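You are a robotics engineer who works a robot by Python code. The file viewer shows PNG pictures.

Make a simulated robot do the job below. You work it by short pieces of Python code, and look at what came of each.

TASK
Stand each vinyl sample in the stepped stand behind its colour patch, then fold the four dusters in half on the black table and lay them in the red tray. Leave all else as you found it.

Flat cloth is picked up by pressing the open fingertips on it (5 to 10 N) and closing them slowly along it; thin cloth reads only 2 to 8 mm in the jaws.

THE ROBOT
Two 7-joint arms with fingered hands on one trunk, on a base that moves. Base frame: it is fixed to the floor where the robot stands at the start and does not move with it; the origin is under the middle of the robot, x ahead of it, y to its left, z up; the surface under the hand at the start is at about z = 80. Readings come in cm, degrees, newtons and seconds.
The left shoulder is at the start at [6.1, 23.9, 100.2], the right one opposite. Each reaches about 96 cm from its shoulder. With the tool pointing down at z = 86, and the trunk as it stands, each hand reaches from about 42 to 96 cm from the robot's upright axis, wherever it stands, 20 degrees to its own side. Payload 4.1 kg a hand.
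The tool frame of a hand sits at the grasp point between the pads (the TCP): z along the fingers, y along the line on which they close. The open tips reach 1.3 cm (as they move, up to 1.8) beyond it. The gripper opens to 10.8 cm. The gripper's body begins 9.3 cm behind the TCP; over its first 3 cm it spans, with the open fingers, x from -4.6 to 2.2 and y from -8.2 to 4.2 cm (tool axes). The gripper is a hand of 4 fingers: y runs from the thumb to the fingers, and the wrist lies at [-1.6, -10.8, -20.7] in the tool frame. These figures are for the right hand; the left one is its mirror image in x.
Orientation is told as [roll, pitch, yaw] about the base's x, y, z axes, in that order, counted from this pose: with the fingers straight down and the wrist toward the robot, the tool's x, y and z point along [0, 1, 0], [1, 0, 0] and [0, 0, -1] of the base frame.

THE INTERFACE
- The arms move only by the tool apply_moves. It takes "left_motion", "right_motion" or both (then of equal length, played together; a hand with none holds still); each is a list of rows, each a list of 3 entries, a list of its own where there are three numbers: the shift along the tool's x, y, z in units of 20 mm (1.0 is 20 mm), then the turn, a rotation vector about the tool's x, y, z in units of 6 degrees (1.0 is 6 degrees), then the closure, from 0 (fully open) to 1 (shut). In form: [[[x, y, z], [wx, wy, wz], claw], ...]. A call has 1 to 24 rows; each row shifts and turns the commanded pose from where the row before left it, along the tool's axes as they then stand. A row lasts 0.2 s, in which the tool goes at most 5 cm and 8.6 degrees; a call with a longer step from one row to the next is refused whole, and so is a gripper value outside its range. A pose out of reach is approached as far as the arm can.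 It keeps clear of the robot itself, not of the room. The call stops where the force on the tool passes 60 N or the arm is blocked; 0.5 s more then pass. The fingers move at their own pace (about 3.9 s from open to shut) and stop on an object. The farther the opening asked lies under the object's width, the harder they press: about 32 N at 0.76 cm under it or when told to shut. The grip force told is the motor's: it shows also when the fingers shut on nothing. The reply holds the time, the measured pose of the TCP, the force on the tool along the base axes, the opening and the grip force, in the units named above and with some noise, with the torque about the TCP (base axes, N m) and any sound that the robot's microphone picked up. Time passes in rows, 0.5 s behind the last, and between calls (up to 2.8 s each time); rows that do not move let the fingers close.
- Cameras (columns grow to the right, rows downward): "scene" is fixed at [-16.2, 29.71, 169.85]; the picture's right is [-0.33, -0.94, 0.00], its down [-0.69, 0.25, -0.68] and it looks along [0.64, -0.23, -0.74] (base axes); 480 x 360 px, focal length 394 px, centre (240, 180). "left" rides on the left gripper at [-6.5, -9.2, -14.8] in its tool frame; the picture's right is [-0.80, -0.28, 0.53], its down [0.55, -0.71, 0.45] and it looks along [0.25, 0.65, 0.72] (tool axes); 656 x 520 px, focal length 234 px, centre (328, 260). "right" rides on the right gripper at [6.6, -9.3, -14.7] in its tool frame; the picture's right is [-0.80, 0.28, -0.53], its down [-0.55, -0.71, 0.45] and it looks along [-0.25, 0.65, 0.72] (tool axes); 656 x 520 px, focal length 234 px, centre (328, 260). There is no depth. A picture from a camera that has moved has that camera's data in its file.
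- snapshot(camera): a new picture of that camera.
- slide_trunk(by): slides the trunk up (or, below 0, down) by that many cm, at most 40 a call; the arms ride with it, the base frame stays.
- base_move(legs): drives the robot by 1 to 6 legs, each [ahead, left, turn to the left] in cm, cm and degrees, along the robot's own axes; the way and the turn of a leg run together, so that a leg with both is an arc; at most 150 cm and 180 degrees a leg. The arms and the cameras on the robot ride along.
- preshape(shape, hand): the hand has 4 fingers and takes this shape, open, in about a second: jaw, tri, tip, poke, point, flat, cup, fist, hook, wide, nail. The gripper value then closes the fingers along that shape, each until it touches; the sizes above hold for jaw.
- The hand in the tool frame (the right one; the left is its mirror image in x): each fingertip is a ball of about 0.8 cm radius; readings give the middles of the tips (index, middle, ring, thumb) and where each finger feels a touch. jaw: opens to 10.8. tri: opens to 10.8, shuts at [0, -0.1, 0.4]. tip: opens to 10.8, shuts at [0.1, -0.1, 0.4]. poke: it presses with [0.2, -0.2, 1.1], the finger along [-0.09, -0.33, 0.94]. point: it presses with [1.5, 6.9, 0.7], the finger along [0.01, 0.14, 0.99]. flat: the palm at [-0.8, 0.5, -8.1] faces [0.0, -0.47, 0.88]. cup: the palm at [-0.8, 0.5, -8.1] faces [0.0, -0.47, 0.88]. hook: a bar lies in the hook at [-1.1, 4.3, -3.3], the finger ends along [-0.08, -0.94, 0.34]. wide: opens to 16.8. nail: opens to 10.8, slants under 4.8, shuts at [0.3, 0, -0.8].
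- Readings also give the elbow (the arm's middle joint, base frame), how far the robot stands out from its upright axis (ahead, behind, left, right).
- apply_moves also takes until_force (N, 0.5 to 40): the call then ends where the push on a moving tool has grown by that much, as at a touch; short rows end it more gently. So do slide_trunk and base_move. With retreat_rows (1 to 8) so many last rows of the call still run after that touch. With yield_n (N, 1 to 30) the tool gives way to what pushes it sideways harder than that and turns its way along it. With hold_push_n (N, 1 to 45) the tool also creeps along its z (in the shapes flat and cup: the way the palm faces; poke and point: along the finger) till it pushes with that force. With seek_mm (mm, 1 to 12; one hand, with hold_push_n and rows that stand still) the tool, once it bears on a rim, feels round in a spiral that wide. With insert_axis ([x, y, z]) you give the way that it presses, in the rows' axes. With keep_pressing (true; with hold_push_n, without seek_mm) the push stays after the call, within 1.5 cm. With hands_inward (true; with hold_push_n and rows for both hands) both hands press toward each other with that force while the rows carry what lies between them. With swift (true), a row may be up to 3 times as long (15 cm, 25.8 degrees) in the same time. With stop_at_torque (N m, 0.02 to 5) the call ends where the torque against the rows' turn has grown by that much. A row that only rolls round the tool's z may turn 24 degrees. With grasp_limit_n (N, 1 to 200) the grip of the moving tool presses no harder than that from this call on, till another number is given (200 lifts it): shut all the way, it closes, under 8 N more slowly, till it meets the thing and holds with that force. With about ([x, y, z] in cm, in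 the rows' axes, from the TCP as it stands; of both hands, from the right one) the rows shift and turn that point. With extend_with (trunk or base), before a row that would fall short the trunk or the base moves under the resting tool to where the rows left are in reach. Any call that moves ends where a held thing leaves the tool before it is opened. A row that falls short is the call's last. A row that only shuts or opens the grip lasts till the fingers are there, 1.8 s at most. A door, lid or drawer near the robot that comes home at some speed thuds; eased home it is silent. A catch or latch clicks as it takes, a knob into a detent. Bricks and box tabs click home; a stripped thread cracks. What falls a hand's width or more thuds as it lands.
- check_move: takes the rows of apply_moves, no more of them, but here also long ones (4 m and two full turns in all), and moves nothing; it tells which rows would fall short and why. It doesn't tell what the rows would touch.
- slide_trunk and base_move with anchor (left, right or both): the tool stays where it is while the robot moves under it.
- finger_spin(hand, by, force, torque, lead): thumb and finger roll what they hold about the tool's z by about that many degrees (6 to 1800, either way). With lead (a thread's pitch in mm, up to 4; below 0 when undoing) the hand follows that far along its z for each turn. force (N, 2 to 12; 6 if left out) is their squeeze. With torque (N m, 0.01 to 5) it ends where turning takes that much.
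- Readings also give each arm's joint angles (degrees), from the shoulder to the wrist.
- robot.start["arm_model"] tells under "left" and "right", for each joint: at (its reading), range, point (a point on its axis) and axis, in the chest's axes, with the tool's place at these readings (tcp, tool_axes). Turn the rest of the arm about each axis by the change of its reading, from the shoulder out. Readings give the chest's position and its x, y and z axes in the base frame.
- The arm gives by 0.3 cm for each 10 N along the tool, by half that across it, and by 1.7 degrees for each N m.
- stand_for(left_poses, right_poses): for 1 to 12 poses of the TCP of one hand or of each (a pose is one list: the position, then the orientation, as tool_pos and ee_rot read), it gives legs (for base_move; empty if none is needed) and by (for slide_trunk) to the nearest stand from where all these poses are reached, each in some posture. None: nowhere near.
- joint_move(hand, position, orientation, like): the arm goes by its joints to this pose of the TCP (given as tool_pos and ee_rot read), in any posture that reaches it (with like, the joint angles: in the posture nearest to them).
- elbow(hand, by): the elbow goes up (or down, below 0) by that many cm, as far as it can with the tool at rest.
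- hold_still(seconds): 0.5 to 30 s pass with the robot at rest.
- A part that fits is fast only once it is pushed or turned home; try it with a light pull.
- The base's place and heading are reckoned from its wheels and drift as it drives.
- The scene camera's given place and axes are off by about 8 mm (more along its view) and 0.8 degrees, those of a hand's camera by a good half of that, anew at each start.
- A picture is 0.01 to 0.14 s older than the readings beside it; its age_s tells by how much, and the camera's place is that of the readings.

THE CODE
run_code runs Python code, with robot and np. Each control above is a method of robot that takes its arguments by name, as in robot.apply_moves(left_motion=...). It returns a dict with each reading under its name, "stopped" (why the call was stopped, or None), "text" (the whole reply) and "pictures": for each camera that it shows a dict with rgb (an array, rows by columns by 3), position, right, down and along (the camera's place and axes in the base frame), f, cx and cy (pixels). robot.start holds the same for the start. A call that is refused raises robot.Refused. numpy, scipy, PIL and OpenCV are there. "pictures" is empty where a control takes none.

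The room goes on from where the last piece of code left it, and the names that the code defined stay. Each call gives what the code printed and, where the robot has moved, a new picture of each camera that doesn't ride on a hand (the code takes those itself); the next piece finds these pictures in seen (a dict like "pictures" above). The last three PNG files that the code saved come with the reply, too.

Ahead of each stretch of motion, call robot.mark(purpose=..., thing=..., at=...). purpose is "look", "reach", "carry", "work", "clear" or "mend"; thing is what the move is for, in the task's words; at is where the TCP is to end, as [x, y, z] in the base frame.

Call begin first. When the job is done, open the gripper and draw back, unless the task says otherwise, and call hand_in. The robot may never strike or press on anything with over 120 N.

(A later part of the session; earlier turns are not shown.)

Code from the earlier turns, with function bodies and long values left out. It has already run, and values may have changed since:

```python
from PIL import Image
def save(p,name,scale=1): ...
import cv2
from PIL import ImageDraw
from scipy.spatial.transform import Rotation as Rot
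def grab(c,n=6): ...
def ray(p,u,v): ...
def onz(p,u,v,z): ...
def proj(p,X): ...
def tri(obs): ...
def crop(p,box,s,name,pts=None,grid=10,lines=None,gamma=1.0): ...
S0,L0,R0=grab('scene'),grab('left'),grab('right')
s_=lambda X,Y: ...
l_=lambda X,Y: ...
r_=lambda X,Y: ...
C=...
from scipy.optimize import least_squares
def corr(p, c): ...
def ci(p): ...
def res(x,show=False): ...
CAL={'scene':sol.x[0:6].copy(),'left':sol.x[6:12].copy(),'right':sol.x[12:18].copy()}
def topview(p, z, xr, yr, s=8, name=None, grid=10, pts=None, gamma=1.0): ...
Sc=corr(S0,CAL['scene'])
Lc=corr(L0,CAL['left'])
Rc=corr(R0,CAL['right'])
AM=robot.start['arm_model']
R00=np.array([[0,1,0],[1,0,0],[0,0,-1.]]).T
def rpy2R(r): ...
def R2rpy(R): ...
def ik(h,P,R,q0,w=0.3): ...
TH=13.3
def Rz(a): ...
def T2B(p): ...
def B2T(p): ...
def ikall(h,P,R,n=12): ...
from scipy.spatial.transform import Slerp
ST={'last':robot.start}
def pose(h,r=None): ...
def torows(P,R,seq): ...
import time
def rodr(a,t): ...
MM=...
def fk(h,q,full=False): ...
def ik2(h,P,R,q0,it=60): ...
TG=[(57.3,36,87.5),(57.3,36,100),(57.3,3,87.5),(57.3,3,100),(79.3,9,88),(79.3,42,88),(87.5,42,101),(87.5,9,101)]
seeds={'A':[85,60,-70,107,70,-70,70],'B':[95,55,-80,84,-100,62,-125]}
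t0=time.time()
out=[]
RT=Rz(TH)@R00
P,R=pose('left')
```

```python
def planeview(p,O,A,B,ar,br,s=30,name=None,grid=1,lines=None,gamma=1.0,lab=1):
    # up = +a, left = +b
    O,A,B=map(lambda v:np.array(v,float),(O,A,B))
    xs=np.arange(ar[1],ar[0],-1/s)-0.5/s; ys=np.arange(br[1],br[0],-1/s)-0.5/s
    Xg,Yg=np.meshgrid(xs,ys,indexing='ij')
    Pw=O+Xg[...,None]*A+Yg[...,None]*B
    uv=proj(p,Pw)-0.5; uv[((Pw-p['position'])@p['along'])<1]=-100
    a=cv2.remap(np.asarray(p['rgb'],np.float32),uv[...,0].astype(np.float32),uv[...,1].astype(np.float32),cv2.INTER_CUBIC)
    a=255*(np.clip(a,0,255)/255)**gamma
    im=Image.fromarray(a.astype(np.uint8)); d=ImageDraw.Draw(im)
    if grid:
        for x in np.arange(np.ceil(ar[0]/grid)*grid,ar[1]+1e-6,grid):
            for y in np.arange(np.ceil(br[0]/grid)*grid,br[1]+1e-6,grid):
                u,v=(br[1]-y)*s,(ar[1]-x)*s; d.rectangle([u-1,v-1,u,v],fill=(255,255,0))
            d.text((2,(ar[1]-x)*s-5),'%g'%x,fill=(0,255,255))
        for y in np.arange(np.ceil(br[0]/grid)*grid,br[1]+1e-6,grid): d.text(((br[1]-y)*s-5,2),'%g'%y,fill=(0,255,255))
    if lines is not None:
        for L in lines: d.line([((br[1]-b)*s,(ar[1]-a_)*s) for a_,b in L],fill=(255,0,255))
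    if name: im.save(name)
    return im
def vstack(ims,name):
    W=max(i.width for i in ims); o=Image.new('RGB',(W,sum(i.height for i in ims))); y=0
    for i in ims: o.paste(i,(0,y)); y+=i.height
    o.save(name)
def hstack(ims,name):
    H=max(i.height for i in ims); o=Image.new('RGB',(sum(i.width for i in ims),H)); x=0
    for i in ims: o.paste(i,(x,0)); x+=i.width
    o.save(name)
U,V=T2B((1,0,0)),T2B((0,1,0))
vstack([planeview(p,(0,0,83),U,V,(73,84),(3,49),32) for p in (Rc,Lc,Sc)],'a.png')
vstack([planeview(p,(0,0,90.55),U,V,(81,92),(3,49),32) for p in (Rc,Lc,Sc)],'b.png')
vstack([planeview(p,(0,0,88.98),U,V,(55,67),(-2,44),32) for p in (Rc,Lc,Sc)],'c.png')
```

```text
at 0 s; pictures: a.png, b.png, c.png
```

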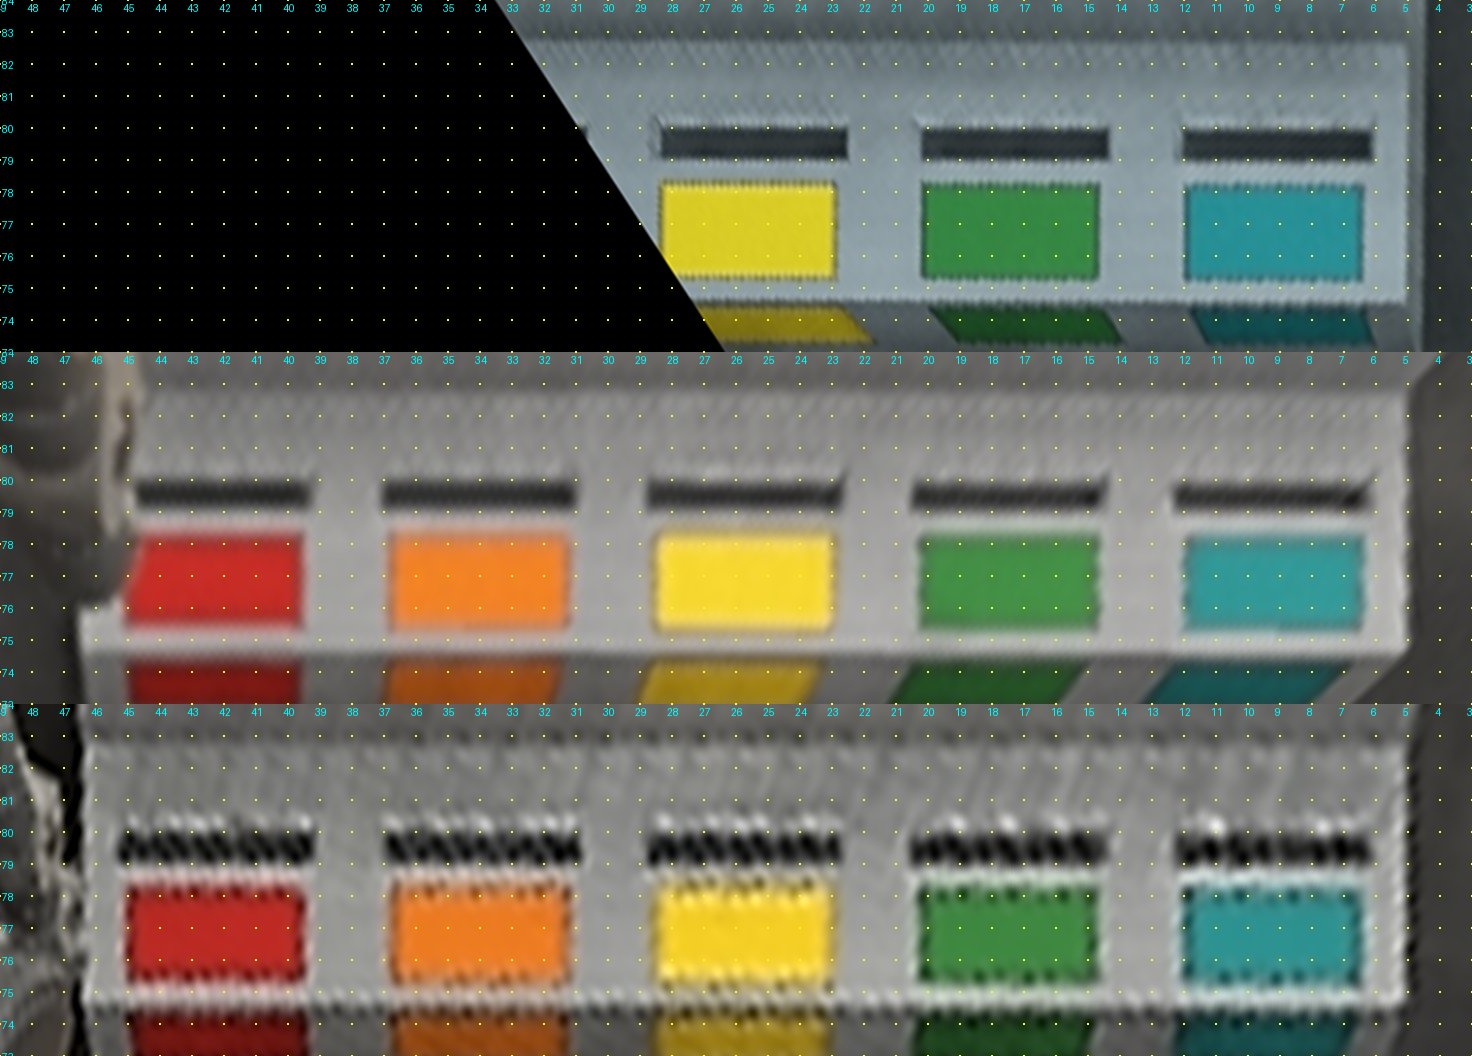

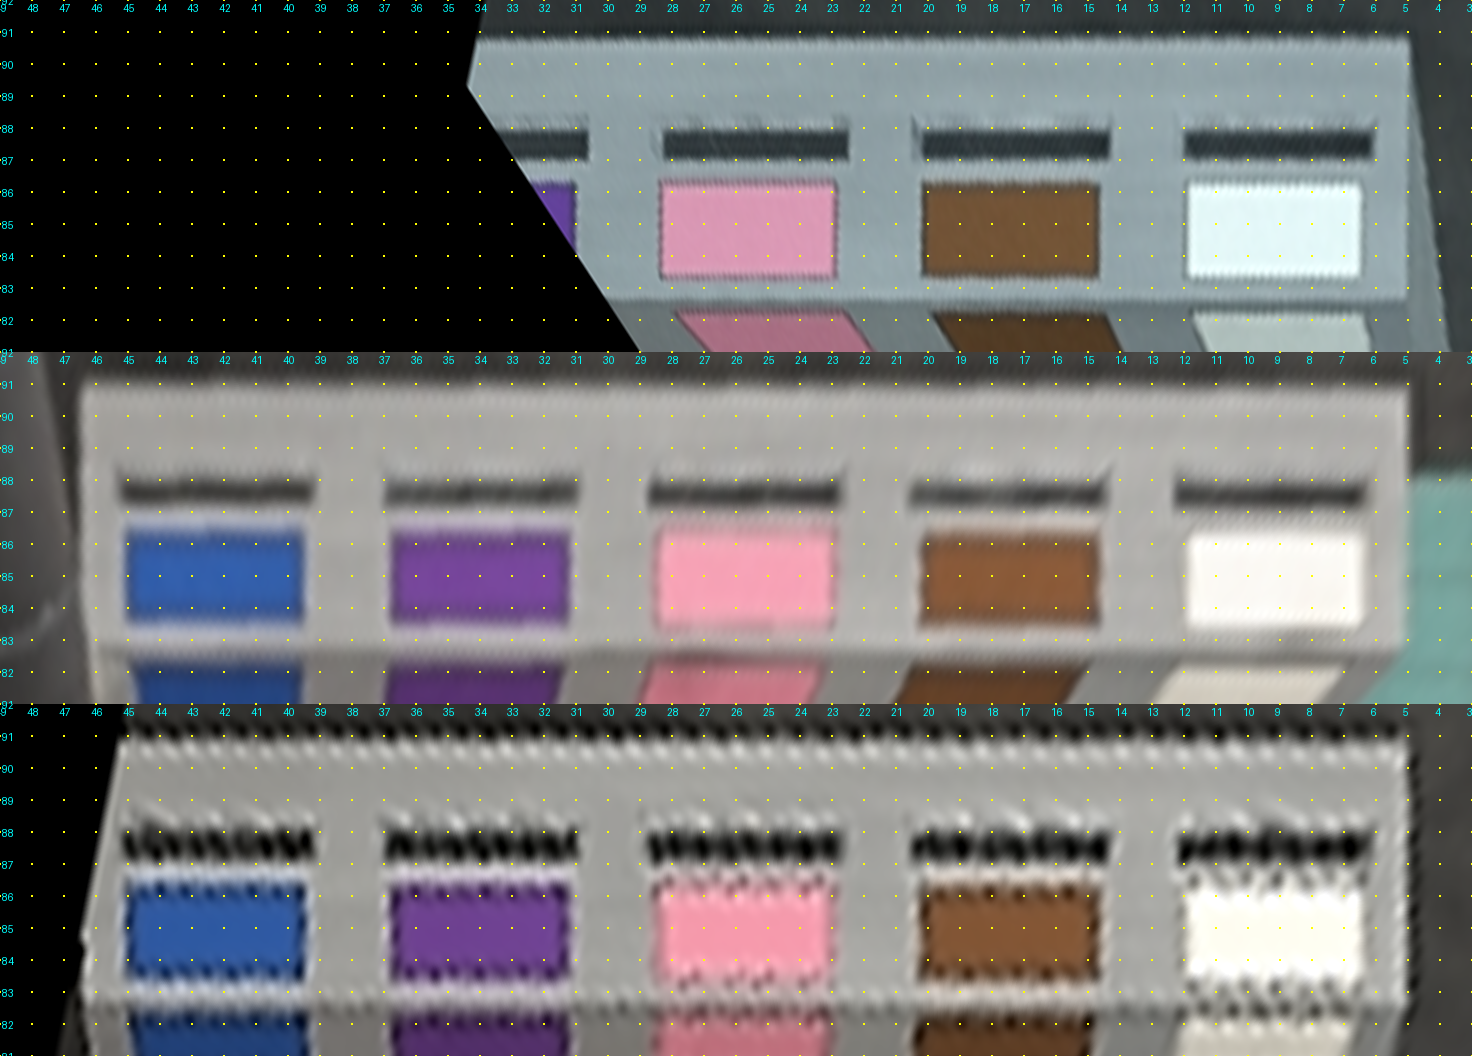

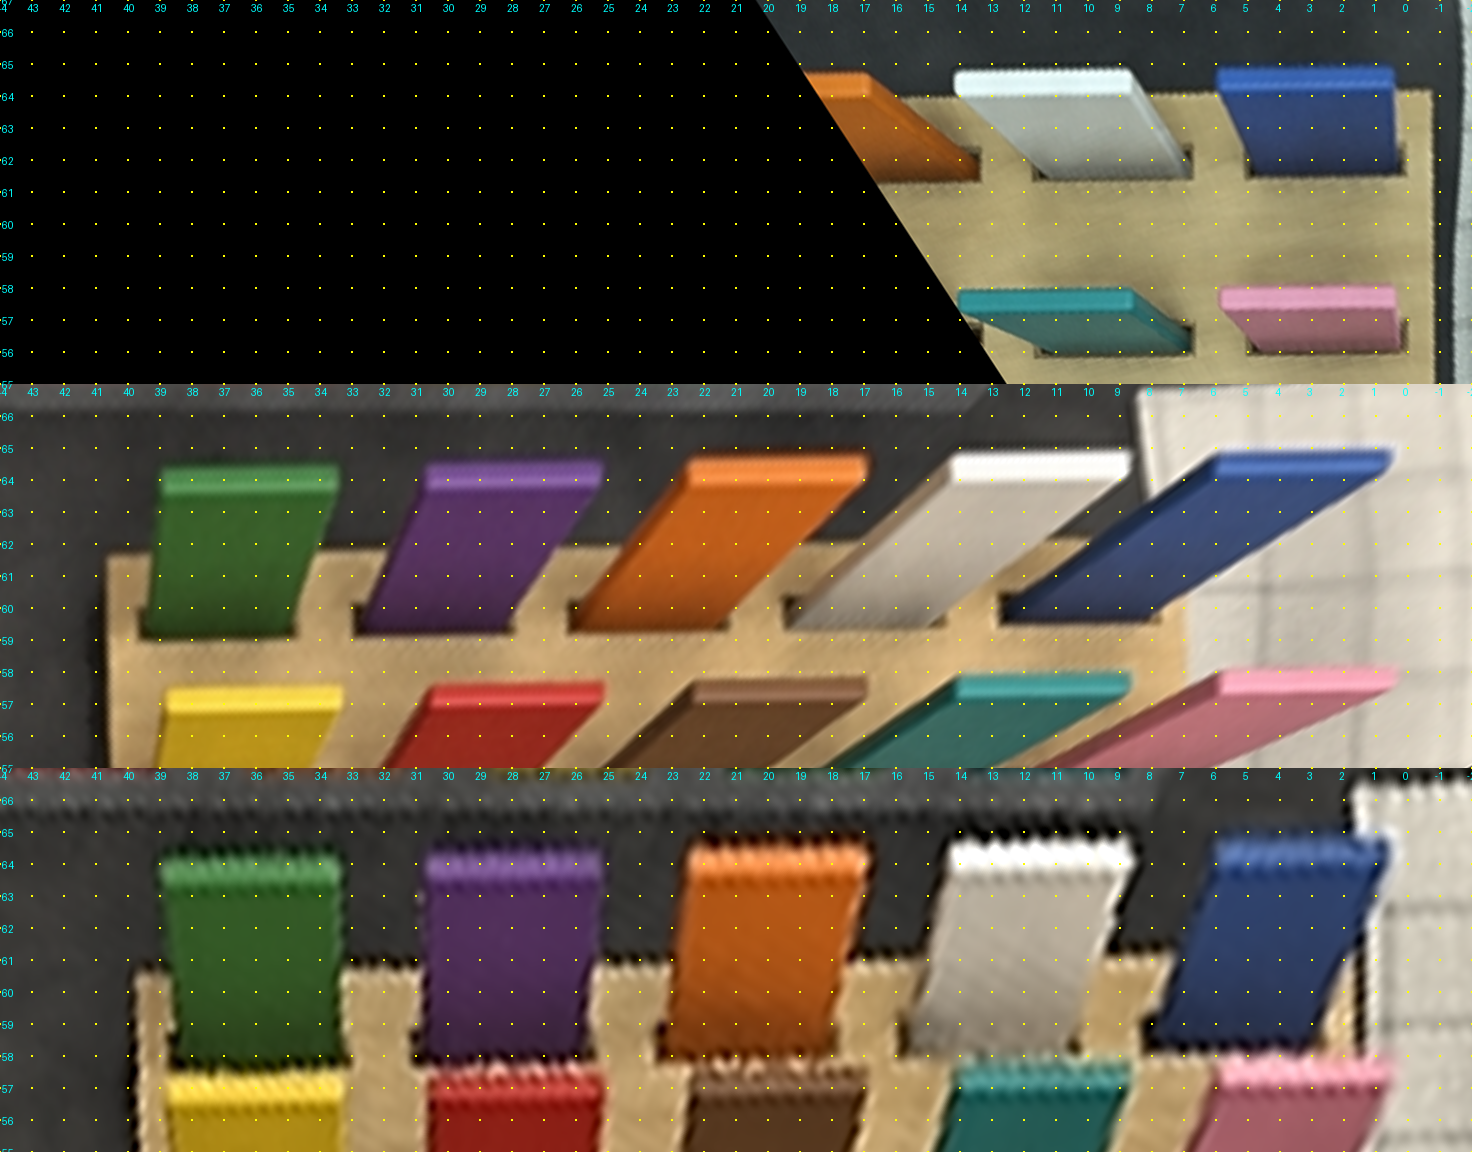

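```python
def smooth_path(P0,R0,wps,vmax=3.0,rad=3.0,wmax=7.0,acc=1.0,n=None,vend=None):
    """wps: list of (pos,R). returns list of (pos,R) per row, corners rounded, eased."""
    pts=[np.array(P0,float)]+[np.array(w[0],float) for w in wps]; Rs=[R0]+[w[1] for w in wps]
    rads=rad if hasattr(rad,'__len__') else [rad]*len(pts)
    D=[pts[0]];K=[0.0]
    for i in range(1,len(pts)):
        a,b=pts[i-1],pts[i]; L=np.linalg.norm(b-a)
        if i<len(pts)-1:
            c=pts[i+1]; L2=np.linalg.norm(c-b)
            r1=min(rads[i-1],L*(0.5 if i>1 else 0.95)); r2=min(rads[i-1],L2*(0.5 if i<len(pts)-2 else 0.95))
            f1=r1/max(L,1e-6); f2=r2/max(L2,1e-6)
            s,e=b+(a-b)*f1,b+(c-b)*f2
            for t in np.linspace(0,1,15):
                D.append((1-t)**2*s+2*t*(1-t)*b+t*t*e); K.append((1-t)**2*(i-f1)+2*t*(1-t)*i+t*t*(i+f2))
        else: D.append(b);K.append(float(i))
    D=np.array(D);K=np.array(K)
    sl=Slerp(np.arange(len(Rs)),Rot.from_matrix(np.array(Rs)))
    rr=sl(np.clip(K,0,len(Rs)-1)); ang=np.degrees((rr[1:]*rr[:-1].inv()).magnitude())
    ds=np.maximum(np.linalg.norm(np.diff(D,axis=0),axis=1),ang*vmax/wmax)+1e-9
    S=np.r_[0,np.cumsum(ds)]; T=S[-1]
    N=n or 1
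    while True:
        k=np.arange(N); v=np.minimum(vmax,np.minimum((k+0.7)*acc,(N-k-0.4)*acc*0.8 if vend is None else vend+(N-k-1)*acc*0.8))
        if v.sum()>=T or n: break
        N+=1
    s=np.cumsum(v)/v.sum()*T
    kk=np.clip(np.interp(s,S,K),0,len(Rs)-1)
    return [(np.array([np.interp(x,S,D[:,j]) for j in range(3)]),sl(k_).as_matrix()) for x,k_ in zip(s,kk)]
CL={'left':0.0,'right':0.0}
def show(r,hs=('left','right')):
    print('t',r['time_s'],'stopped:',r['stopped'])
    for h in hs:
        print(h,'T',np.round(B2T(r[h+'_tool_pos']),2),'rot',r[h+'_ee_rot'],'F',r[h+'_wrist_force'],'w',r[h+'_grip_width'],'gf',r[h+'_grip_force'],'q',np.round(r[h+'_joint angles']).astype(int).tolist())
    for ln in r['text'].split('\n'):
        if any(s in ln.lower() for s in ('sound','touch','short','mean','heard','left the','thud')): print('  |',ln)
def mkrows(h,seq,cl=None):
    P,R=pose(h)
    if cl is None: cl=CL[h]
    cls=list(cl) if hasattr(cl,'__len__') else [cl]*len(seq)
    return torows(P,R,[(p,r,c) for (p,r),c in zip(seq,cls)])
def run(left=None,right=None,quiet=False,**kw):
    a={}
    n=max(len(x) for x in (left,right) if x is not None)
    for h,x in (('left',left),('right',right)):
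        if x is not None:
            x=list(x)+[[[0,0,0],[0,0,0],x[-1][2]]]*(n-len(x)); a[h+'_motion']=x
    r=robot.apply_moves(**a,**kw); ST['last']=r
    for h in ('left','right'):
        if h+'_motion' in a: CL[h]=a[h+'_motion'][-1][2]
    if not quiet: show(r,[h for h in ('left','right') if h+'_motion' in a])
    return r
def RY(a,pitch=0,roll=0): return Rz(TH+a)@Rot.from_euler('xy',[roll,pitch],degrees=True).as_matrix()@R00
P,R=pose('right')
seqR=smooth_path(P,R,[(T2B((68,-22,102)),RY(28))],vmax=2.5)
print(len(seqR),robot.check_move(right_motion=mkrows('right',seqR))['text'])
print(ik2('right',T2B((68,-22,102))-[.3,.2,100],RY(28),AM['right']['at']))
q1,e,mg=ik2('left',T2B((64.15,27.9,98))-[.3,.2,100],RT,seeds['A']); print(q1,e,mg)
q0=np.array(AM['left']['at'])
for t in np.linspace(0,1,7):
    p,r,pts,_=fk('left',q0+(q1-q0)*t,True); print(np.round(B2T(p+[.3,.2,100]),1),np.round(R2rpy(r)),np.round(pts[3]+[.3,.2,100]))
```

```text
10 right hand would fall short: row 9, 10 (row 9: joint 7 at its end (1 is at the shoulder); short by 0.8 cm and 2.0 degrees; another posture of the arm reaches the last pose; with extend_with the robot looks for a place from which the rows are in reach)
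right fingertips at the last pose, as now bent (base frame): [[75.1, -1.2, 101.7], [76.4, -2.5, 101.7], [77.6, -3.9, 102.1], [67.0, -10.4, 101.9]]
(array([  93.72414411,   45.91071181,  -58.50503831,   66.94166815,
        -86.99403683,   74.01979661, -172.        ]), np.float64(3.5363066037341135), np.float64(0.0))
[ 76.54539725 100.10353458 -59.40100404 127.69335495  78.64811641
 -74.59348417  64.56169947] 2.187299168128665e-14 16.30664505464361
[ 49.1  45.7 105.8] [ 0. -0.  0.] [  3.  62. 102.]
[ 53.9  40.6 103.3] [-2.  1. -0.] [  7.  62. 102.]
[ 57.5  35.6 101.6] [-3.  2.  0.] [ 11.  62. 103.]
[ 60.1  31.6 100.4] [-2.  2.  2.] [ 15.  61. 105.]
[62.  28.9 99.5] [-1.  2.  5.] [ 16.  61. 108.]
[63.3 27.8 98.7] [0. 1. 8.] [ 17.  60. 110.]
[64.2 27.9 98. ] [ 0.  0. 13.] [ 17.  59. 113.]
at 0 s; pictures: scene
```

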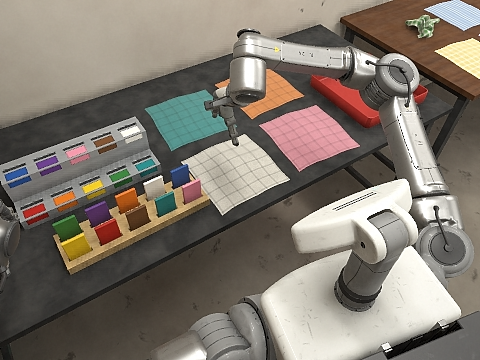

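```python
P,R=pose('right')
tgt=T2B((58,-21,103))
seqR=smooth_path(P,R,[(tgt,RY(10))],vmax=2.5)
ck=robot.check_move(right_motion=mkrows('right',seqR))['text'];print(ck)
assert 'short' not in ck
robot.mark(purpose='reach',thing='purple vinyl sample',at=list(T2B((64.15,27.9,98))))
r=robot.preshape(shape='tri',hand='left');ST['last']=r
print(r['left_fingertips'],r['left_grip_width'])
robot.mark(purpose='clear',thing='room for the left hand over the vinyl samples',at=list(tgt))
r=run(left=[[[0,0,0],[0,0,0],0.70]]*len(seqR),right=mkrows('right',seqR))
print(r['left_fingertips'])
robot.mark(purpose='reach',thing='purple vinyl sample',at=list(T2B((64.15,27.9,98))))
r=robot.joint_move(hand='left',position=list(T2B((64.15,27.9,98))),orientation=[0,0,TH+0.8],like=[76,100,-59,128,79,-75,65]);ST['last']=r
show(r); print(r['text'])
L1=grab('left');R1=grab('right')
save(L1,'a.png',2);save(R1,'b.png',2)
```

```text
every row is in reach
right fingertips at the last pose, as now bent (base frame): [[66.4, -4.0, 102.7], [67.2, -5.7, 102.7], [68.0, -7.3, 103.1], [55.8, -10.3, 102.9]]
[[-1.03, 6.09, 0.39], [1.0, 6.26, 0.43], [2.72, -0.76, -5.67], [0.69, -6.1, 0.25]] 10.53
t 3.6 stopped: None
left T [ 49.37  45.82 105.4 ] rot [-0.1, 0.1, 0.1] F [0.0, -1.2, -0.6] w 3.17 gf 0.0 q [-25, 87, 72, 120, 100, -98, 24]
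right T [ 57.89 -21.21 103.05] rot [0.0, 0.0, 23.2] F [-0.4, 0.7, -2.2] w 10.79 gf 0.0 q [98, 57, -60, 94, -94, 80, -142]
[[-0.95, 2.46, 0.39], [0.98, 2.39, 0.37], [2.71, -0.65, -5.96], [0.19, -2.43, 0.27]]
t 7.1 stopped: None
left T [64.11 27.9  97.99] rot [0.0, 0.2, 14.0] F [-0.4, 1.4, -2.5] w 3.17 gf 0.1 q [74, 100, -55, 128, 79, -76, 65]
right T [ 57.89 -21.12 103.08] rot [-0.1, 0.1, 23.2] F [-1.8, -0.8, -1.5] w 10.79 gf 0.0 q [98, 57, -60, 94, -94, 80, -142]
time_s: 7.1
left_tool_pos: [55.97, 41.9, 97.99]
left_ee_rot: [0.0, 0.2, 14.0]
left_wrist_force: [-0.4, 1.4, -2.5]
left_wrist_torque: [-0.23, -0.24, -0.02]
left_grip_width: 3.17
left_grip_force: 0.1
left_shape: tri
left_fingertips: [[-0.95, 2.46, 0.39], [0.98, 2.39, 0.37], [2.71, -0.65, -5.96], [0.19, -2.43, 0.27]]
left_joint angles: [73.6, 100.0, -55.0, 128.2, 78.7, -76.4, 65.4]
left_elbow: [16.7, 59.5, 112.4]
right_tool_pos: [61.2, -7.24, 103.08]
right_ee_rot: [-0.1, 0.1, 23.2]
right_wrist_force: [-1.8, -0.8, -1.5]
right_wrist_torque: [0.21, -0.34, -0.14]
right_grip_width: 10.79
right_grip_force: 0.0
right_shape: jaw
right_fingertips: [[0.93, 6.11, 0.47], [-1.01, 6.25, 0.42], [-2.79, 6.14, -0.02], [-0.72, -6.1, 0.24]]
right_joint angles: [97.9, 56.8, -60.0, 93.9, -94.0, 79.9, -141.9]
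right_elbow: [39.9, -42.8, 114.6]
trunk travel left (down, up): [-50.7, 43.3]
robot x, y, heading: [0.17, -0.29, -0.0]
stands out: [70.0, 29.0, 68.0, 50.0]
chest position: [0.36, 0.1, 100.04]
chest axes: [[1.0, -0.0001, -0.0036], [0.0001, 1.0, -0.001], [0.0036, 0.001, 1.0]]
at 7 s; pictures: scene, a.png, b.png
```

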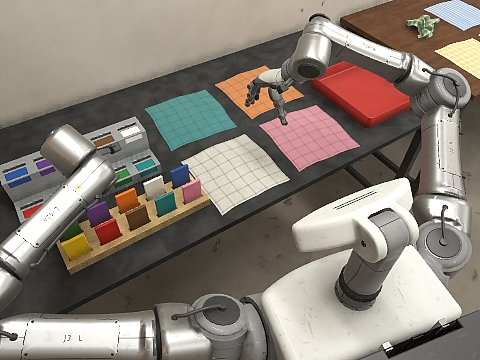

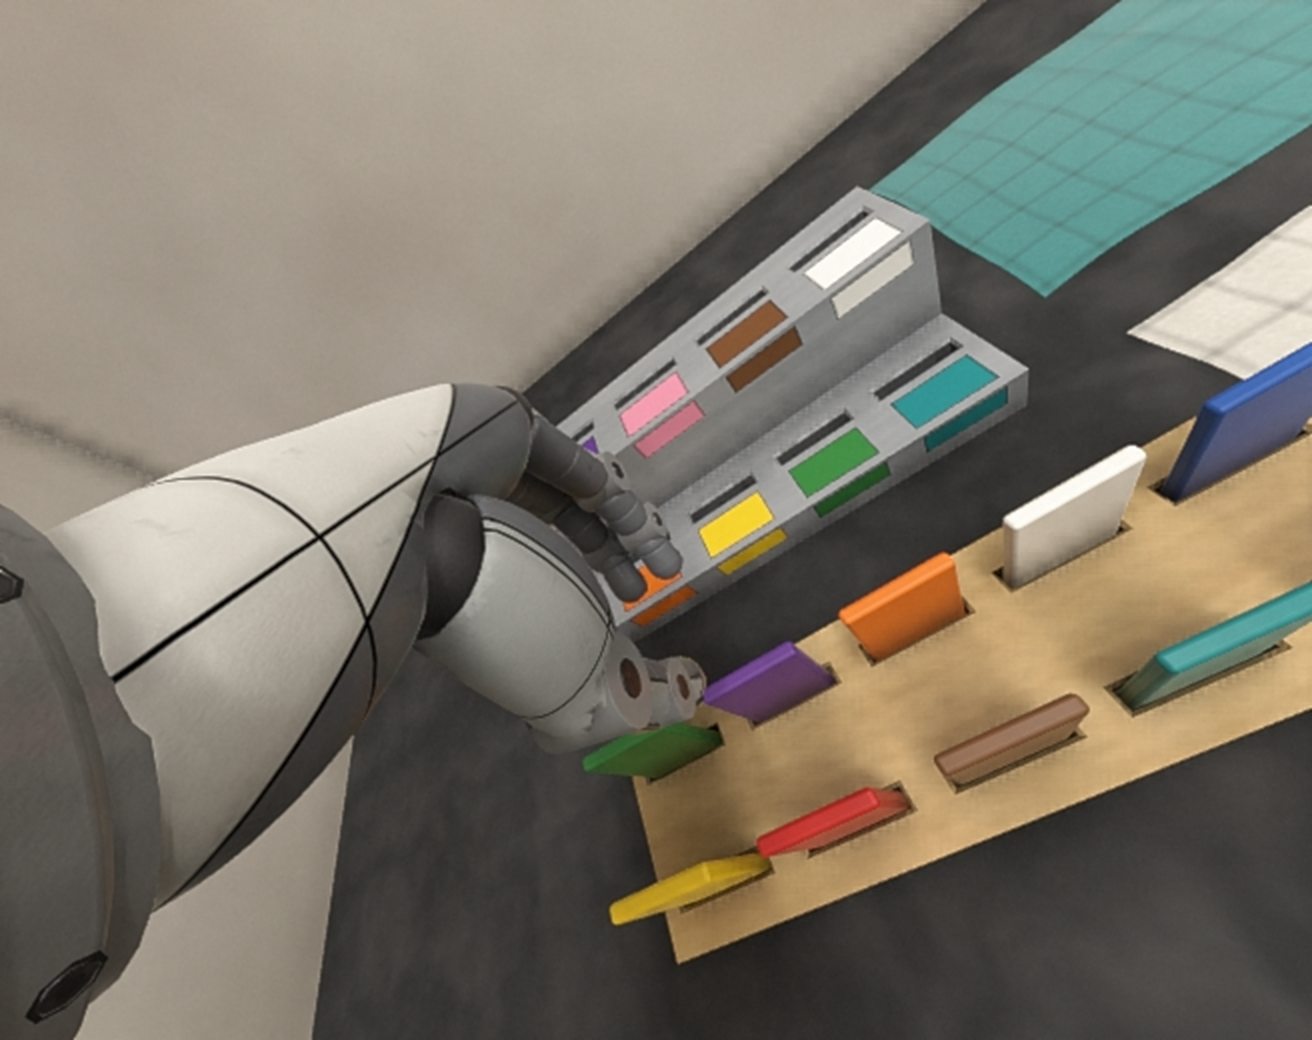

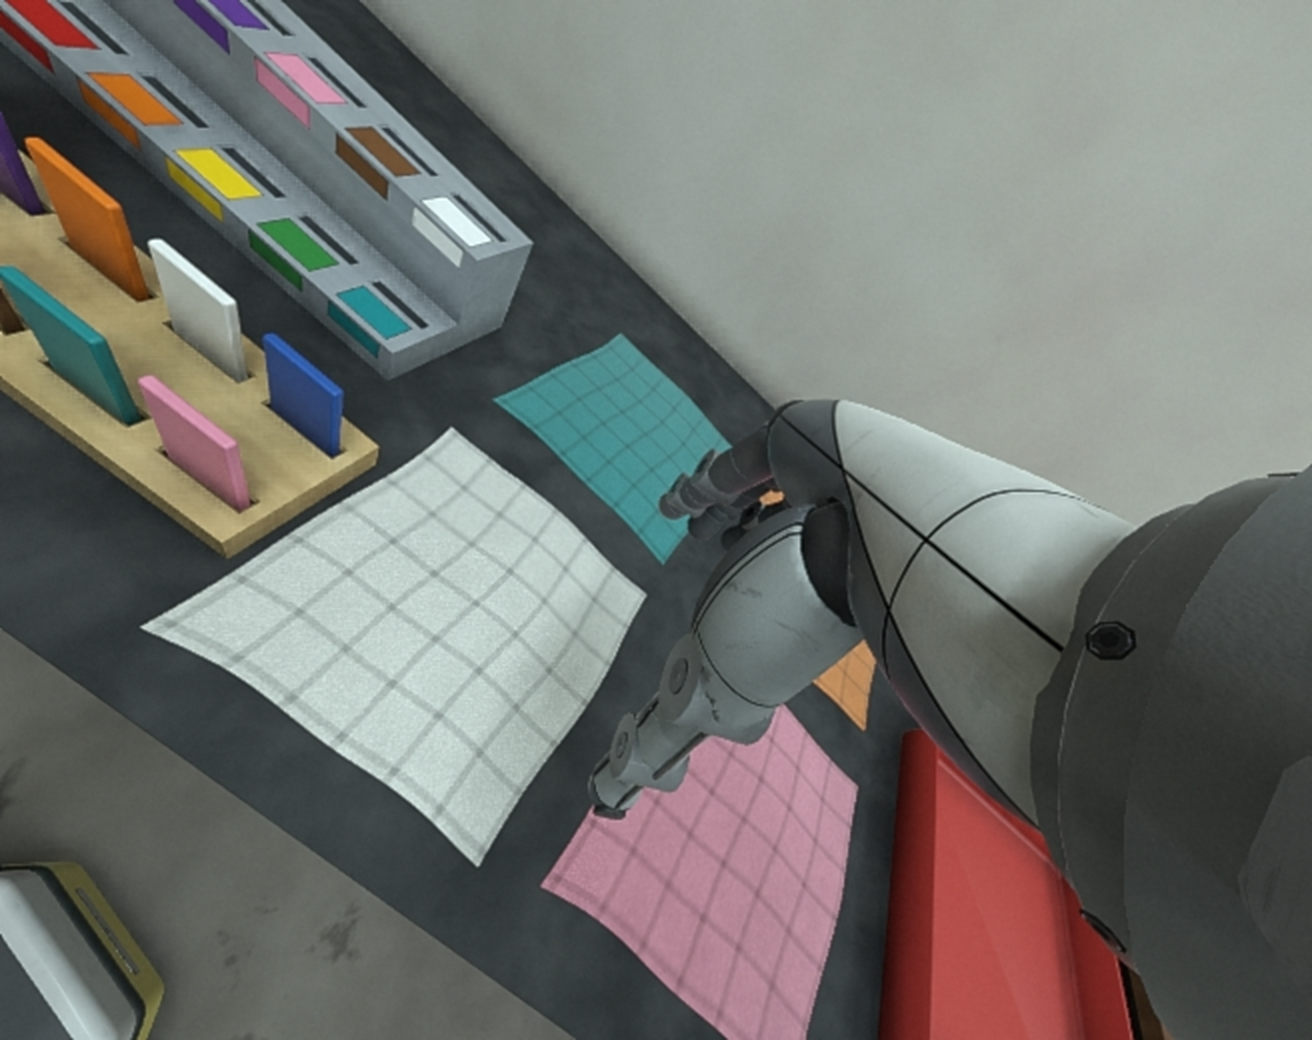

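```python
from scipy.ndimage import map_coordinates
def samp(p,uv):
    uv=np.asarray(uv,float)
    return np.stack([map_coordinates(p['rgb'][...,k],[uv[...,1]-.5,uv[...,0]-.5],order=1,mode='nearest') for k in range(3)],-1)
def edge_pts(p,A,B,n=6,w=2.5,lo=0.15,minc=25,chk=None):
    out=[]
    if min((A-p['position'])@p['along'],(B-p['position'])@p['along'])<3: return out
    a,b=proj(p,A),proj(p,B); t=(b-a)/np.linalg.norm(b-a); nn=np.array([-t[1],t[0]])
    H,W=p['rgb'].shape[:2]
    for f in np.linspace(lo,1-lo,n):
        c=proj(p,A+(B-A)*f)
        if not(4<c[0]<W-4 and 4<c[1]<H-4): continue
        s=np.arange(-w,w+.01,0.125)
        pr=np.mean([samp(p,c+s[:,None]*nn+k*t) for k in(-1,-.5,0,.5,1)],0)
        c0,c1=pr[:4].mean(0),pr[-4:].mean(0); d=c1-c0
        if chk is not None and not chk(c0,c1): continue
        dc=d-d.mean()
        if np.linalg.norm(dc)>25: d=dc
        elif np.linalg.norm(d)<minc: continue
        y=(pr-c0)@d/((c1-c0)@d)
        idx=np.where((y[:-1]<.5)&(y[1:]>=.5))[0]
        if len(idx)!=1: continue
        i=idx[0]; s0=s[i]+(.5-y[i])/(y[i+1]-y[i])*.125
        out.append(c+s0*nn)
    return out
def linedist(p,A,B,uv):
    a,b=proj(p,A),proj(p,B); t=(b-a)/np.linalg.norm(b-a); return (np.asarray(uv)-a)@np.array([-t[1],t[0]])
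# stand parameters: u,v of lower middle patch centre, yaw, z1,z2,pitch,pw,pd,du
SP=np.array([76.8,25.7,0.0,83.0,90.55,8.28,5.5,3.0,8.0])
def stand_pt(sp,a,b,z): return T2B(np.array([sp[0],sp[1],0])+Rz(sp[2])@np.array([a,b,z]))
def stand_edges(sp):
    E=[]
    for k in (0,1):
        for i in range(5):
            c=[stand_pt(sp,k*sp[8]+sa*sp[7]/2,(i-2)*sp[5]+sb*sp[6]/2,sp[3+k]) for sa,sb in((-1,-1),(1,-1),(1,1),(-1,1))]
            E+=[(c[j],c[(j+1)%4]) for j in range(4)]
    return E
VIEWS=[('scene',S0),('left',L0),('right',R0),('left',L1),('right',R1)]
CAL0={k:v.copy() for k,v in CAL.items()}
def greyish(c0,c1): return min(np.ptp(c0),np.ptp(c1))<45 and min(c0.mean(),c1.mean())>50 and (np.ptp(c0)<45 and c0.mean()>95 or np.ptp(c1)<45 and c1.mean()>95)
def fit_stand(extra=None,iters=3,verbose=True):
    global SP
    nv=len(VIEWS)
    for it in range(iters):
        obs=[]
        for vi,(c,p) in enumerate(VIEWS):
            pc=corr(p,CAL[c])
            for ei,(A,B) in enumerate(stand_edges(SP)):
                e=edge_pts(pc,A,B,n=4,w=2.0 if it else 3.0,chk=greyish)
                if len(e)>=3: obs.append((vi,ei,np.mean(e[:len(e)//2],0),np.mean(e[len(e)//2:],0)))
        def cams_(x):
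            cal=dict(scene=x[0:6],left=x[6:12],right=x[12:18])
            return cal,[corr(corr(p,cal[c]),x[27+6*i:33+6*i]) for i,(c,p) in enumerate(VIEWS)]
        def f(x):
            cal,cs=cams_(x); E=stand_edges(x[18:27])
            r=[linedist(cs[vi],*E[ei],np.array([a,b]))/0.25 for vi,ei,a,b in obs]
            r+=[x[0:6]/[.6,.6,1.0,.6,.6,.6],x[6:18]/.35,(x[27:].reshape(-1,6)/[.05,.05,.05,.08,.08,.08]).ravel()]
            # first-picture corners of rack and cloth keep the far field tied
            for k in ['rack_fr','teal_nl','white_fl']:
                o=[(cs[ci(p)],u,v) for p,u,v in C[k]]; X,_=tri(o)
                r+=[(proj(p,X)-[u,v])/0.5 for p,u,v in o]
            if extra: r+=extra(cal)
            return np.concatenate(r)
        s=least_squares(f,np.r_[CAL['scene'],CAL['left'],CAL['right'],SP,np.zeros(6*nv)],loss='soft_l1')
        CAL['scene'],CAL['left'],CAL['right']=s.x[:6],s.x[6:12],s.x[12:18]; SP=s.x[18:27]
    if verbose:
        print(len(obs),'rms',np.sqrt(np.mean(s.fun[:2*len(obs)]**2))*.25); print(np.round(s.x[:18].reshape(3,6),2)); print('SP',np.round(SP,2)); print(np.round(s.x[27:].reshape(-1,6),2))
        print('sd',np.round(np.sqrt(np.diag(np.linalg.inv(s.jac.T@s.jac)))[:27],2))
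    return s
s=fit_stand()
def tipsw(h,r=None):
    r=r or ST['last']; P,R=pose(h,r); return P+np.array(r[h+'_fingertips'])@R.T
def circ(p,X,rad=0.8):
    d=X-p['position']; d/=np.linalg.norm(d); a=np.cross(d,[0,0,1.]); a/=np.linalg.norm(a); b=np.cross(d,a)
    return proj(p,np.array([X+rad*(a*np.cos(t)+b*np.sin(t)) for t in np.linspace(0,2*np.pi,40)]))
p=corr(L1,CAL['left']); crop(p,(270,210,390,380),8,'a.png',lines=[circ(p,X) for X in tipsw('left')],gamma=.7)
p=corr(R1,CAL['right']); crop(p,(280,220,400,420),7,'b.png',lines=[circ(p,X) for X in tipsw('right')],gamma=.7)
S1=grab('scene');p=corr(S1,CAL['scene']); crop(p,(230,50,320,135),12,'c.png',lines=[circ(p,X) for X in tipsw('right')],gamma=.7)
```

```text
160 rms 0.16288142631888836
[[ 0.45  0.12 -0.05 -0.38  0.88  0.01]
 [-0.05  0.07  0.56  0.33  0.03  0.41]
 [ 0.04  0.04 -0.87  0.47 -0.38  0.01]]
SP [76.32 25.81 -0.33 83.52 91.06  8.19  5.4   2.81  7.97]
[[ 0.    0.   -0.   -0.01  0.01  0.  ]
 [ 0.01  0.    0.01 -0.01 -0.01  0.02]
 [-0.01 -0.01 -0.01  0.   -0.01  0.01]
 [-0.02  0.   -0.01  0.02  0.01 -0.  ]
 [ 0.01  0.01  0.    0.01 -0.01 -0.01]]
sd [0.59 0.48 0.52 0.24 0.3  0.18 0.24 0.22 0.35 0.18 0.17 0.15 0.24 0.23
 0.37 0.2  0.17 0.15 0.22 0.18 0.19 0.38 0.38 0.02 0.02 0.02 0.04]
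at 7 s; pictures: a.png, b.png, c.png
```

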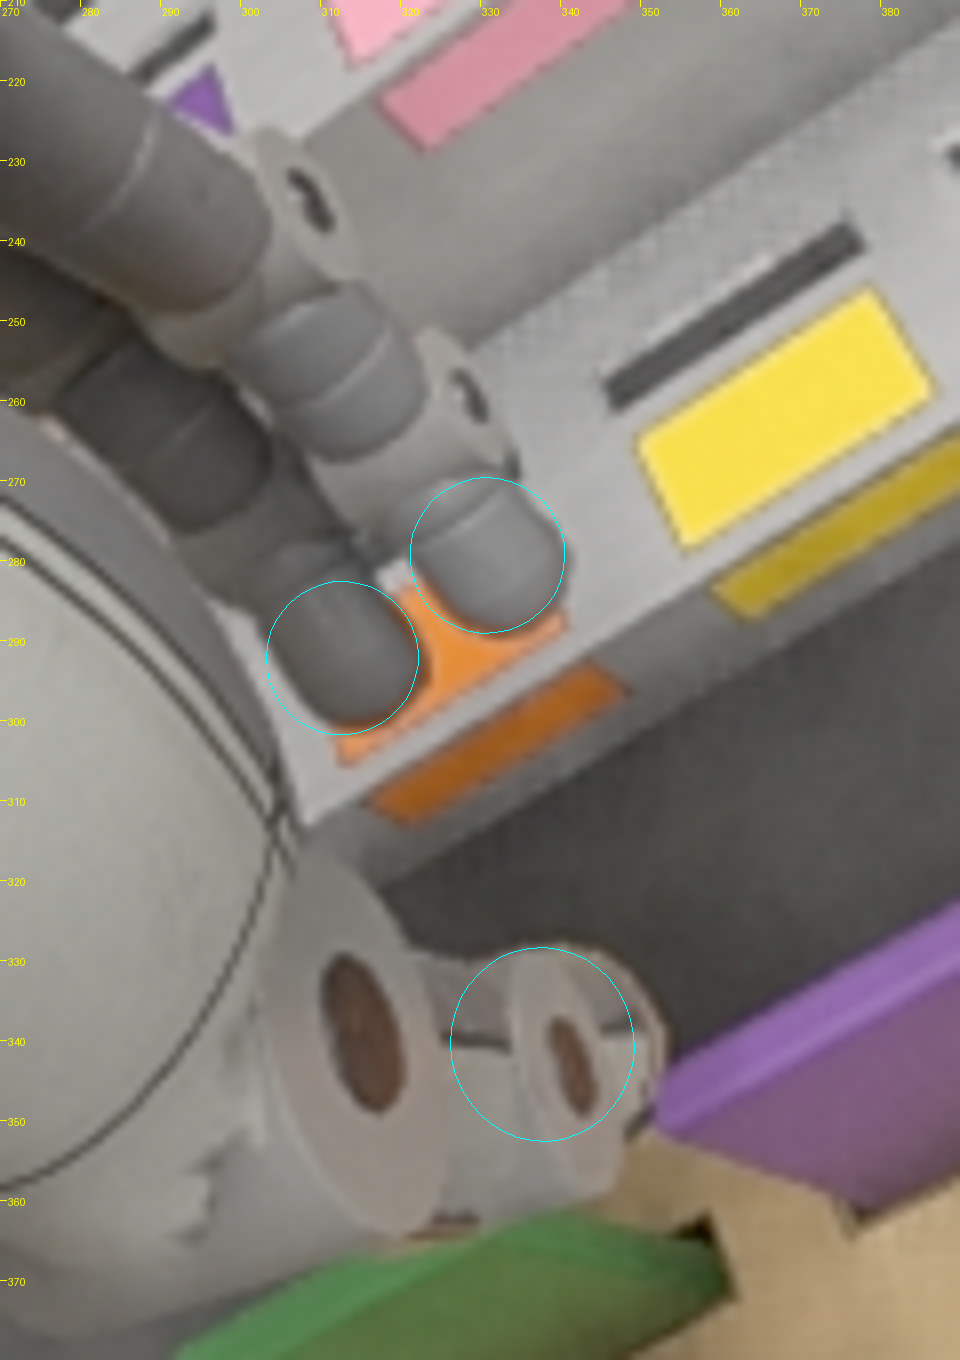

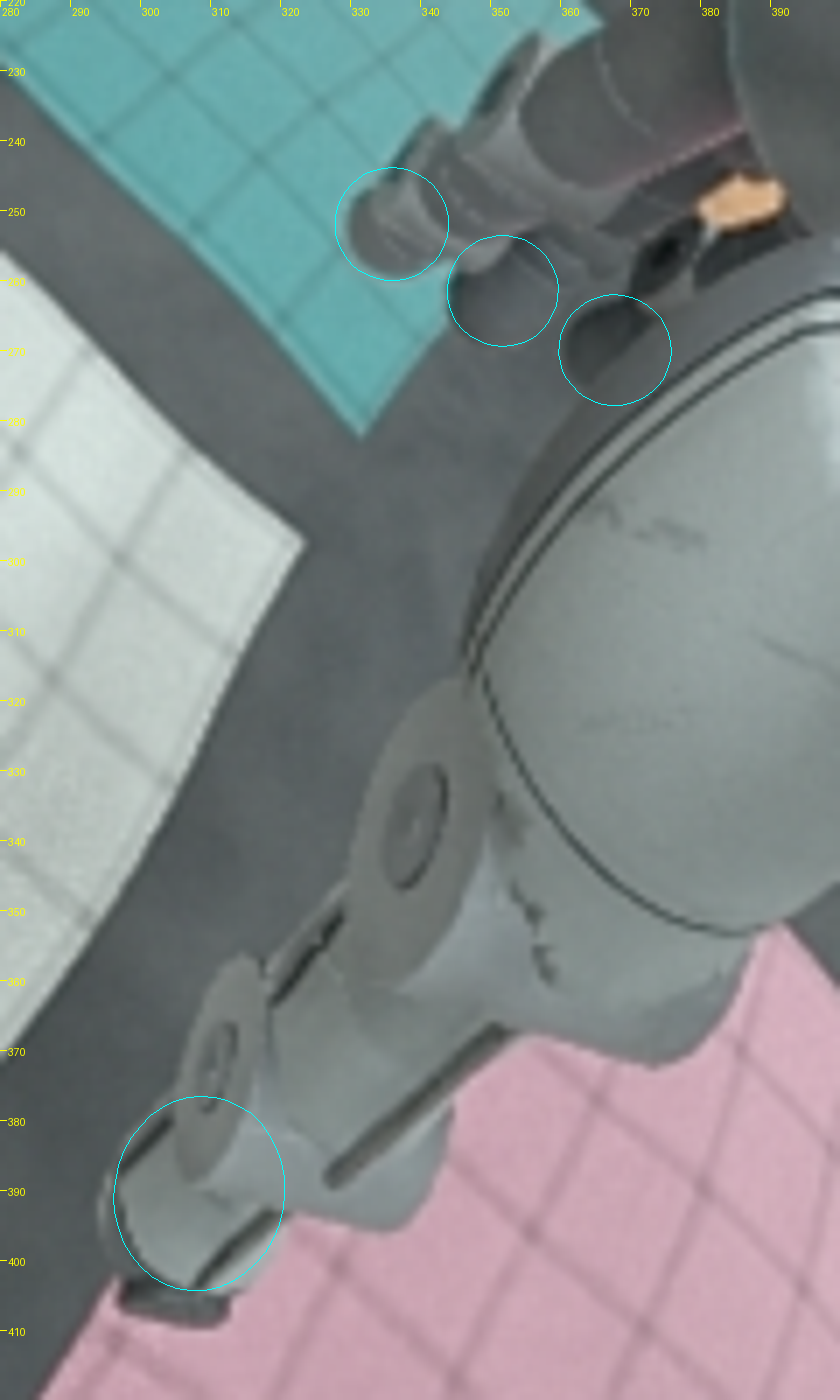

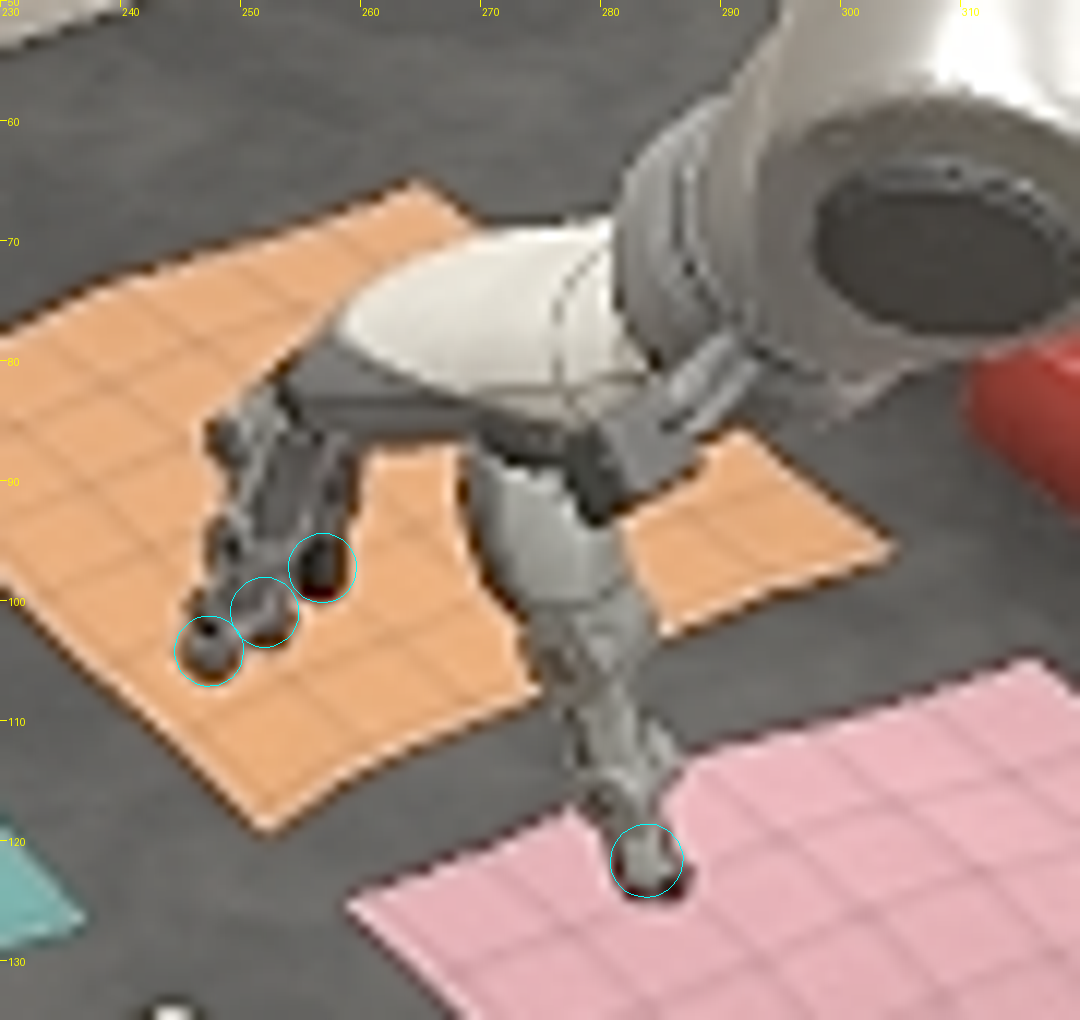

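```python
tl,tr=tipsw('left'),tipsw('right')
ps=corr(S1,CAL['scene']); pr=corr(R1,CAL['right'])
TIPOBS=[('left',L1,tl[0],np.array([331.8,279.3]),.6),('left',L1,tl[1],np.array([314.0,291.7]),.6),
        ('right',R1,tr[0],proj(pr,tr[0])+[.8,0],.8),('right',R1,tr[1],proj(pr,tr[1]),.8)]+[('scene',S1,tr[i],proj(ps,tr[i]),.4) for i in range(4)]
extra=lambda cal:[(proj(corr(p,cal[c]),X)-uv)/sg for c,p,X,uv,sg in TIPOBS]
s=fit_stand(extra,2)
def cc(c,p): return corr(p,CAL[c])
# sample tops
for k in ['pink_tl','pink_tr','blue_tl','blue_tr','white_tl','white_tr','teal_tl','teal_tr','rack_fr','low_front_r_bot','teal_nl','white_fl']:
    X,e=tri([(cc(['scene','left','right'][ci(p)],p),u,v) for p,u,v in C[k]]); print(k,np.round(B2T(X),2))
```

```text
153 rms 0.1709235891602053
[[ 0.3   0.01 -0.17 -0.45  0.96  0.01]
 [-0.13  0.09  0.5   0.34  0.05  0.45]
 [-0.02  0.02 -1.01  0.44 -0.32  0.05]]
SP [76.28 25.87 -0.39 83.58 91.13  8.19  5.4   2.81  7.97]
[[ 0.   -0.   -0.    0.    0.   -0.  ]
 [ 0.02  0.    0.01 -0.01 -0.01  0.02]
 [ 0.   -0.01 -0.01 -0.   -0.    0.02]
 [-0.01  0.   -0.    0.02  0.01 -0.  ]
 [ 0.    0.01  0.    0.02 -0.   -0.01]]
sd [0.52 0.42 0.26 0.22 0.27 0.14 0.06 0.08 0.17 0.18 0.15 0.11 0.09 0.09
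 0.19 0.18 0.15 0.11 0.15 0.06 0.13 0.16 0.16 0.02 0.01 0.02 0.03]
pink_tl [57.33  6.11 89.52]
pink_tr [57.35  0.76 89.39]
blue_tl [64.08  6.21 89.48]
blue_tr [64.15  0.81 89.42]
white_tl [64.01 14.39 89.52]
white_tr [64.1   8.89 89.43]
teal_tl [57.21 14.28 89.52]
teal_tr [57.27  8.93 89.38]
rack_fr [54.84 -0.67 82.52]
low_front_r_bot [74.04  5.35 80.16]
teal_nl [80.79 -1.4  80.05]
white_fl [74.58 -1.52 80.14]
at 7 s; pictures: none, as the robot has not moved
```

```python
from scipy.spatial import ConvexHull
RR=0.15
def boxc(c,Rb,dim):
    # c: centre of top face; Rb columns: thickness dir, width dir, up
    t,w,h=dim
    return np.array([c+Rb@np.array([a*(t/2-RR),b*(w/2-RR),-RR if k==0 else -h+RR]) for k in(0,1) for a in(-1,1) for b in(-1,1)])
def hull_edges(p,Cn):
    v=ConvexHull(proj(p,Cn)).vertices; return [(v[i],v[(i+1)%len(v)]) for i in range(len(v))]
def plane_res(p,Cn,i,j,uv):
    # distance (cm) of the ray through uv from the edge, outward positive, minus rounding
    A,B=Cn[i],Cn[j]; d=ray(p,*uv); n=np.cross(B-A,d); n/=np.linalg.norm(n)
    if n@(Cn.mean(0)-A)>0: n=-n
    return (p['position']-A)@n-RR
def off_edge(p,Cn,i,j):
    A,B=Cn[i],Cn[j]; n=np.cross(B-A,(A+B)/2-p['position']); n/=np.linalg.norm(n)
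    if n@(Cn.mean(0)-A)>0: n=-n
    return A+n*RR,B+n*RR
def box_obs(p,Cn,zmin=-1,w=2.5,skipb=False):
    o=[]
    for i,j in hull_edges(p,Cn):
        A,B=off_edge(p,Cn,i,j)
        if max(A[2],B[2])<zmin+.5: continue
        if A[2]<zmin: A=B+(A-B)*(B[2]-zmin)/(B[2]-A[2])
        if B[2]<zmin: B=A+(B-A)*(A[2]-zmin)/(A[2]-B[2])
        L=np.linalg.norm(proj(p,A)-proj(p,B))
        if L<8: continue
        o+=[(i,j,e) for e in edge_pts(p,A,B,n=int(min(10,L/4)),w=w,minc=20)]
    return o
def box_lines(p,Cn): return [proj(p,np.array(off_edge(p,Cn,i,j))) for i,j in hull_edges(p,Cn)]
def Rb_(yaw,lean=0,side=0): return Rz(TH+yaw)@Rot.from_euler('xy',[side,lean],degrees=True).as_matrix()
names=[['pink','teal','brown','red','yellow'],['blue','white','orange','purple','green']]
RK={n:np.array([57.34+6.78*k-0.065*i,3.45+.05*k+8.19*i,89.48]) for k in(0,1) for i,n in enumerate(names[k])}
DIM=np.array([0.72,5.45,9.0])
vs=[cc(c,p) for c,p in VIEWS[1:]]
for n in RK:
    x=np.r_[RK[n],0.45,0,DIM[0],DIM[1]]
    for it in range(2):
        Cn=boxc(T2B(x[:3]),Rb_(x[3],x[4]),[x[5],x[6],9]); ob=[(p,o) for p in vs for o in box_obs(p,Cn,83.2,w=3-it)]
        def f(y):
            Cn=boxc(T2B(y[:3]),Rb_(y[3],y[4]),[y[5],y[6],9])
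            return np.r_[[plane_res(p,Cn,*o)/.03 for p,o in ob],(y[5]-.72)/.1,(y[6]-5.45)/.2,(y[3]-.45)/1,y[4]/1]
        so=least_squares(f,x,loss='cauchy'); x=so.x
    print(n,len(ob),np.round(x,2),np.round(np.median(np.abs(so.fun))*.03,3))
    RK[n]=x[:3]
p=cc('left',L1)
crop(p,(290,150,656,490),4,'a.png',grid=20,lines=sum([box_lines(p,boxc(T2B(RK[n]),Rb_(.45),[.72,5.45,7])) for n in RK],[]))
```

```text
pink 72 [57.31  3.46 89.66  0.88 -0.52  0.66  5.64] 0.007
teal 97 [57.22 11.64 89.45  0.9  -0.21  0.72  5.43] 0.013
brown 38 [57.18 19.76 89.4   0.54 -0.1   0.75  5.44] 0.005
red 38 [57.07 27.94 89.43  0.47 -0.12  0.7   5.32] 0.004
yellow 41 [56.96 36.14 89.45  0.27 -0.11  0.75  5.36] 0.004
blue 85 [ 6.417e+01  3.520e+00  8.947e+01  8.300e-01 -4.000e-02  6.600e-01
  5.550e+00] 0.005
white 94 [64.04 11.72 89.5   0.63 -0.2   0.74  5.55] 0.017
orange 82 [ 6.394e+01  1.989e+01  8.959e+01  8.600e-01 -4.000e-02  7.200e-01
  5.470e+00] 0.011
purple 48 [63.77 28.05 89.6   0.84 -0.45  0.84  5.32] 0.006
green 41 [63.66 36.28 89.65  0.57 -0.86  0.73  5.44] 0.006
at 7 s; pictures: a.png
```

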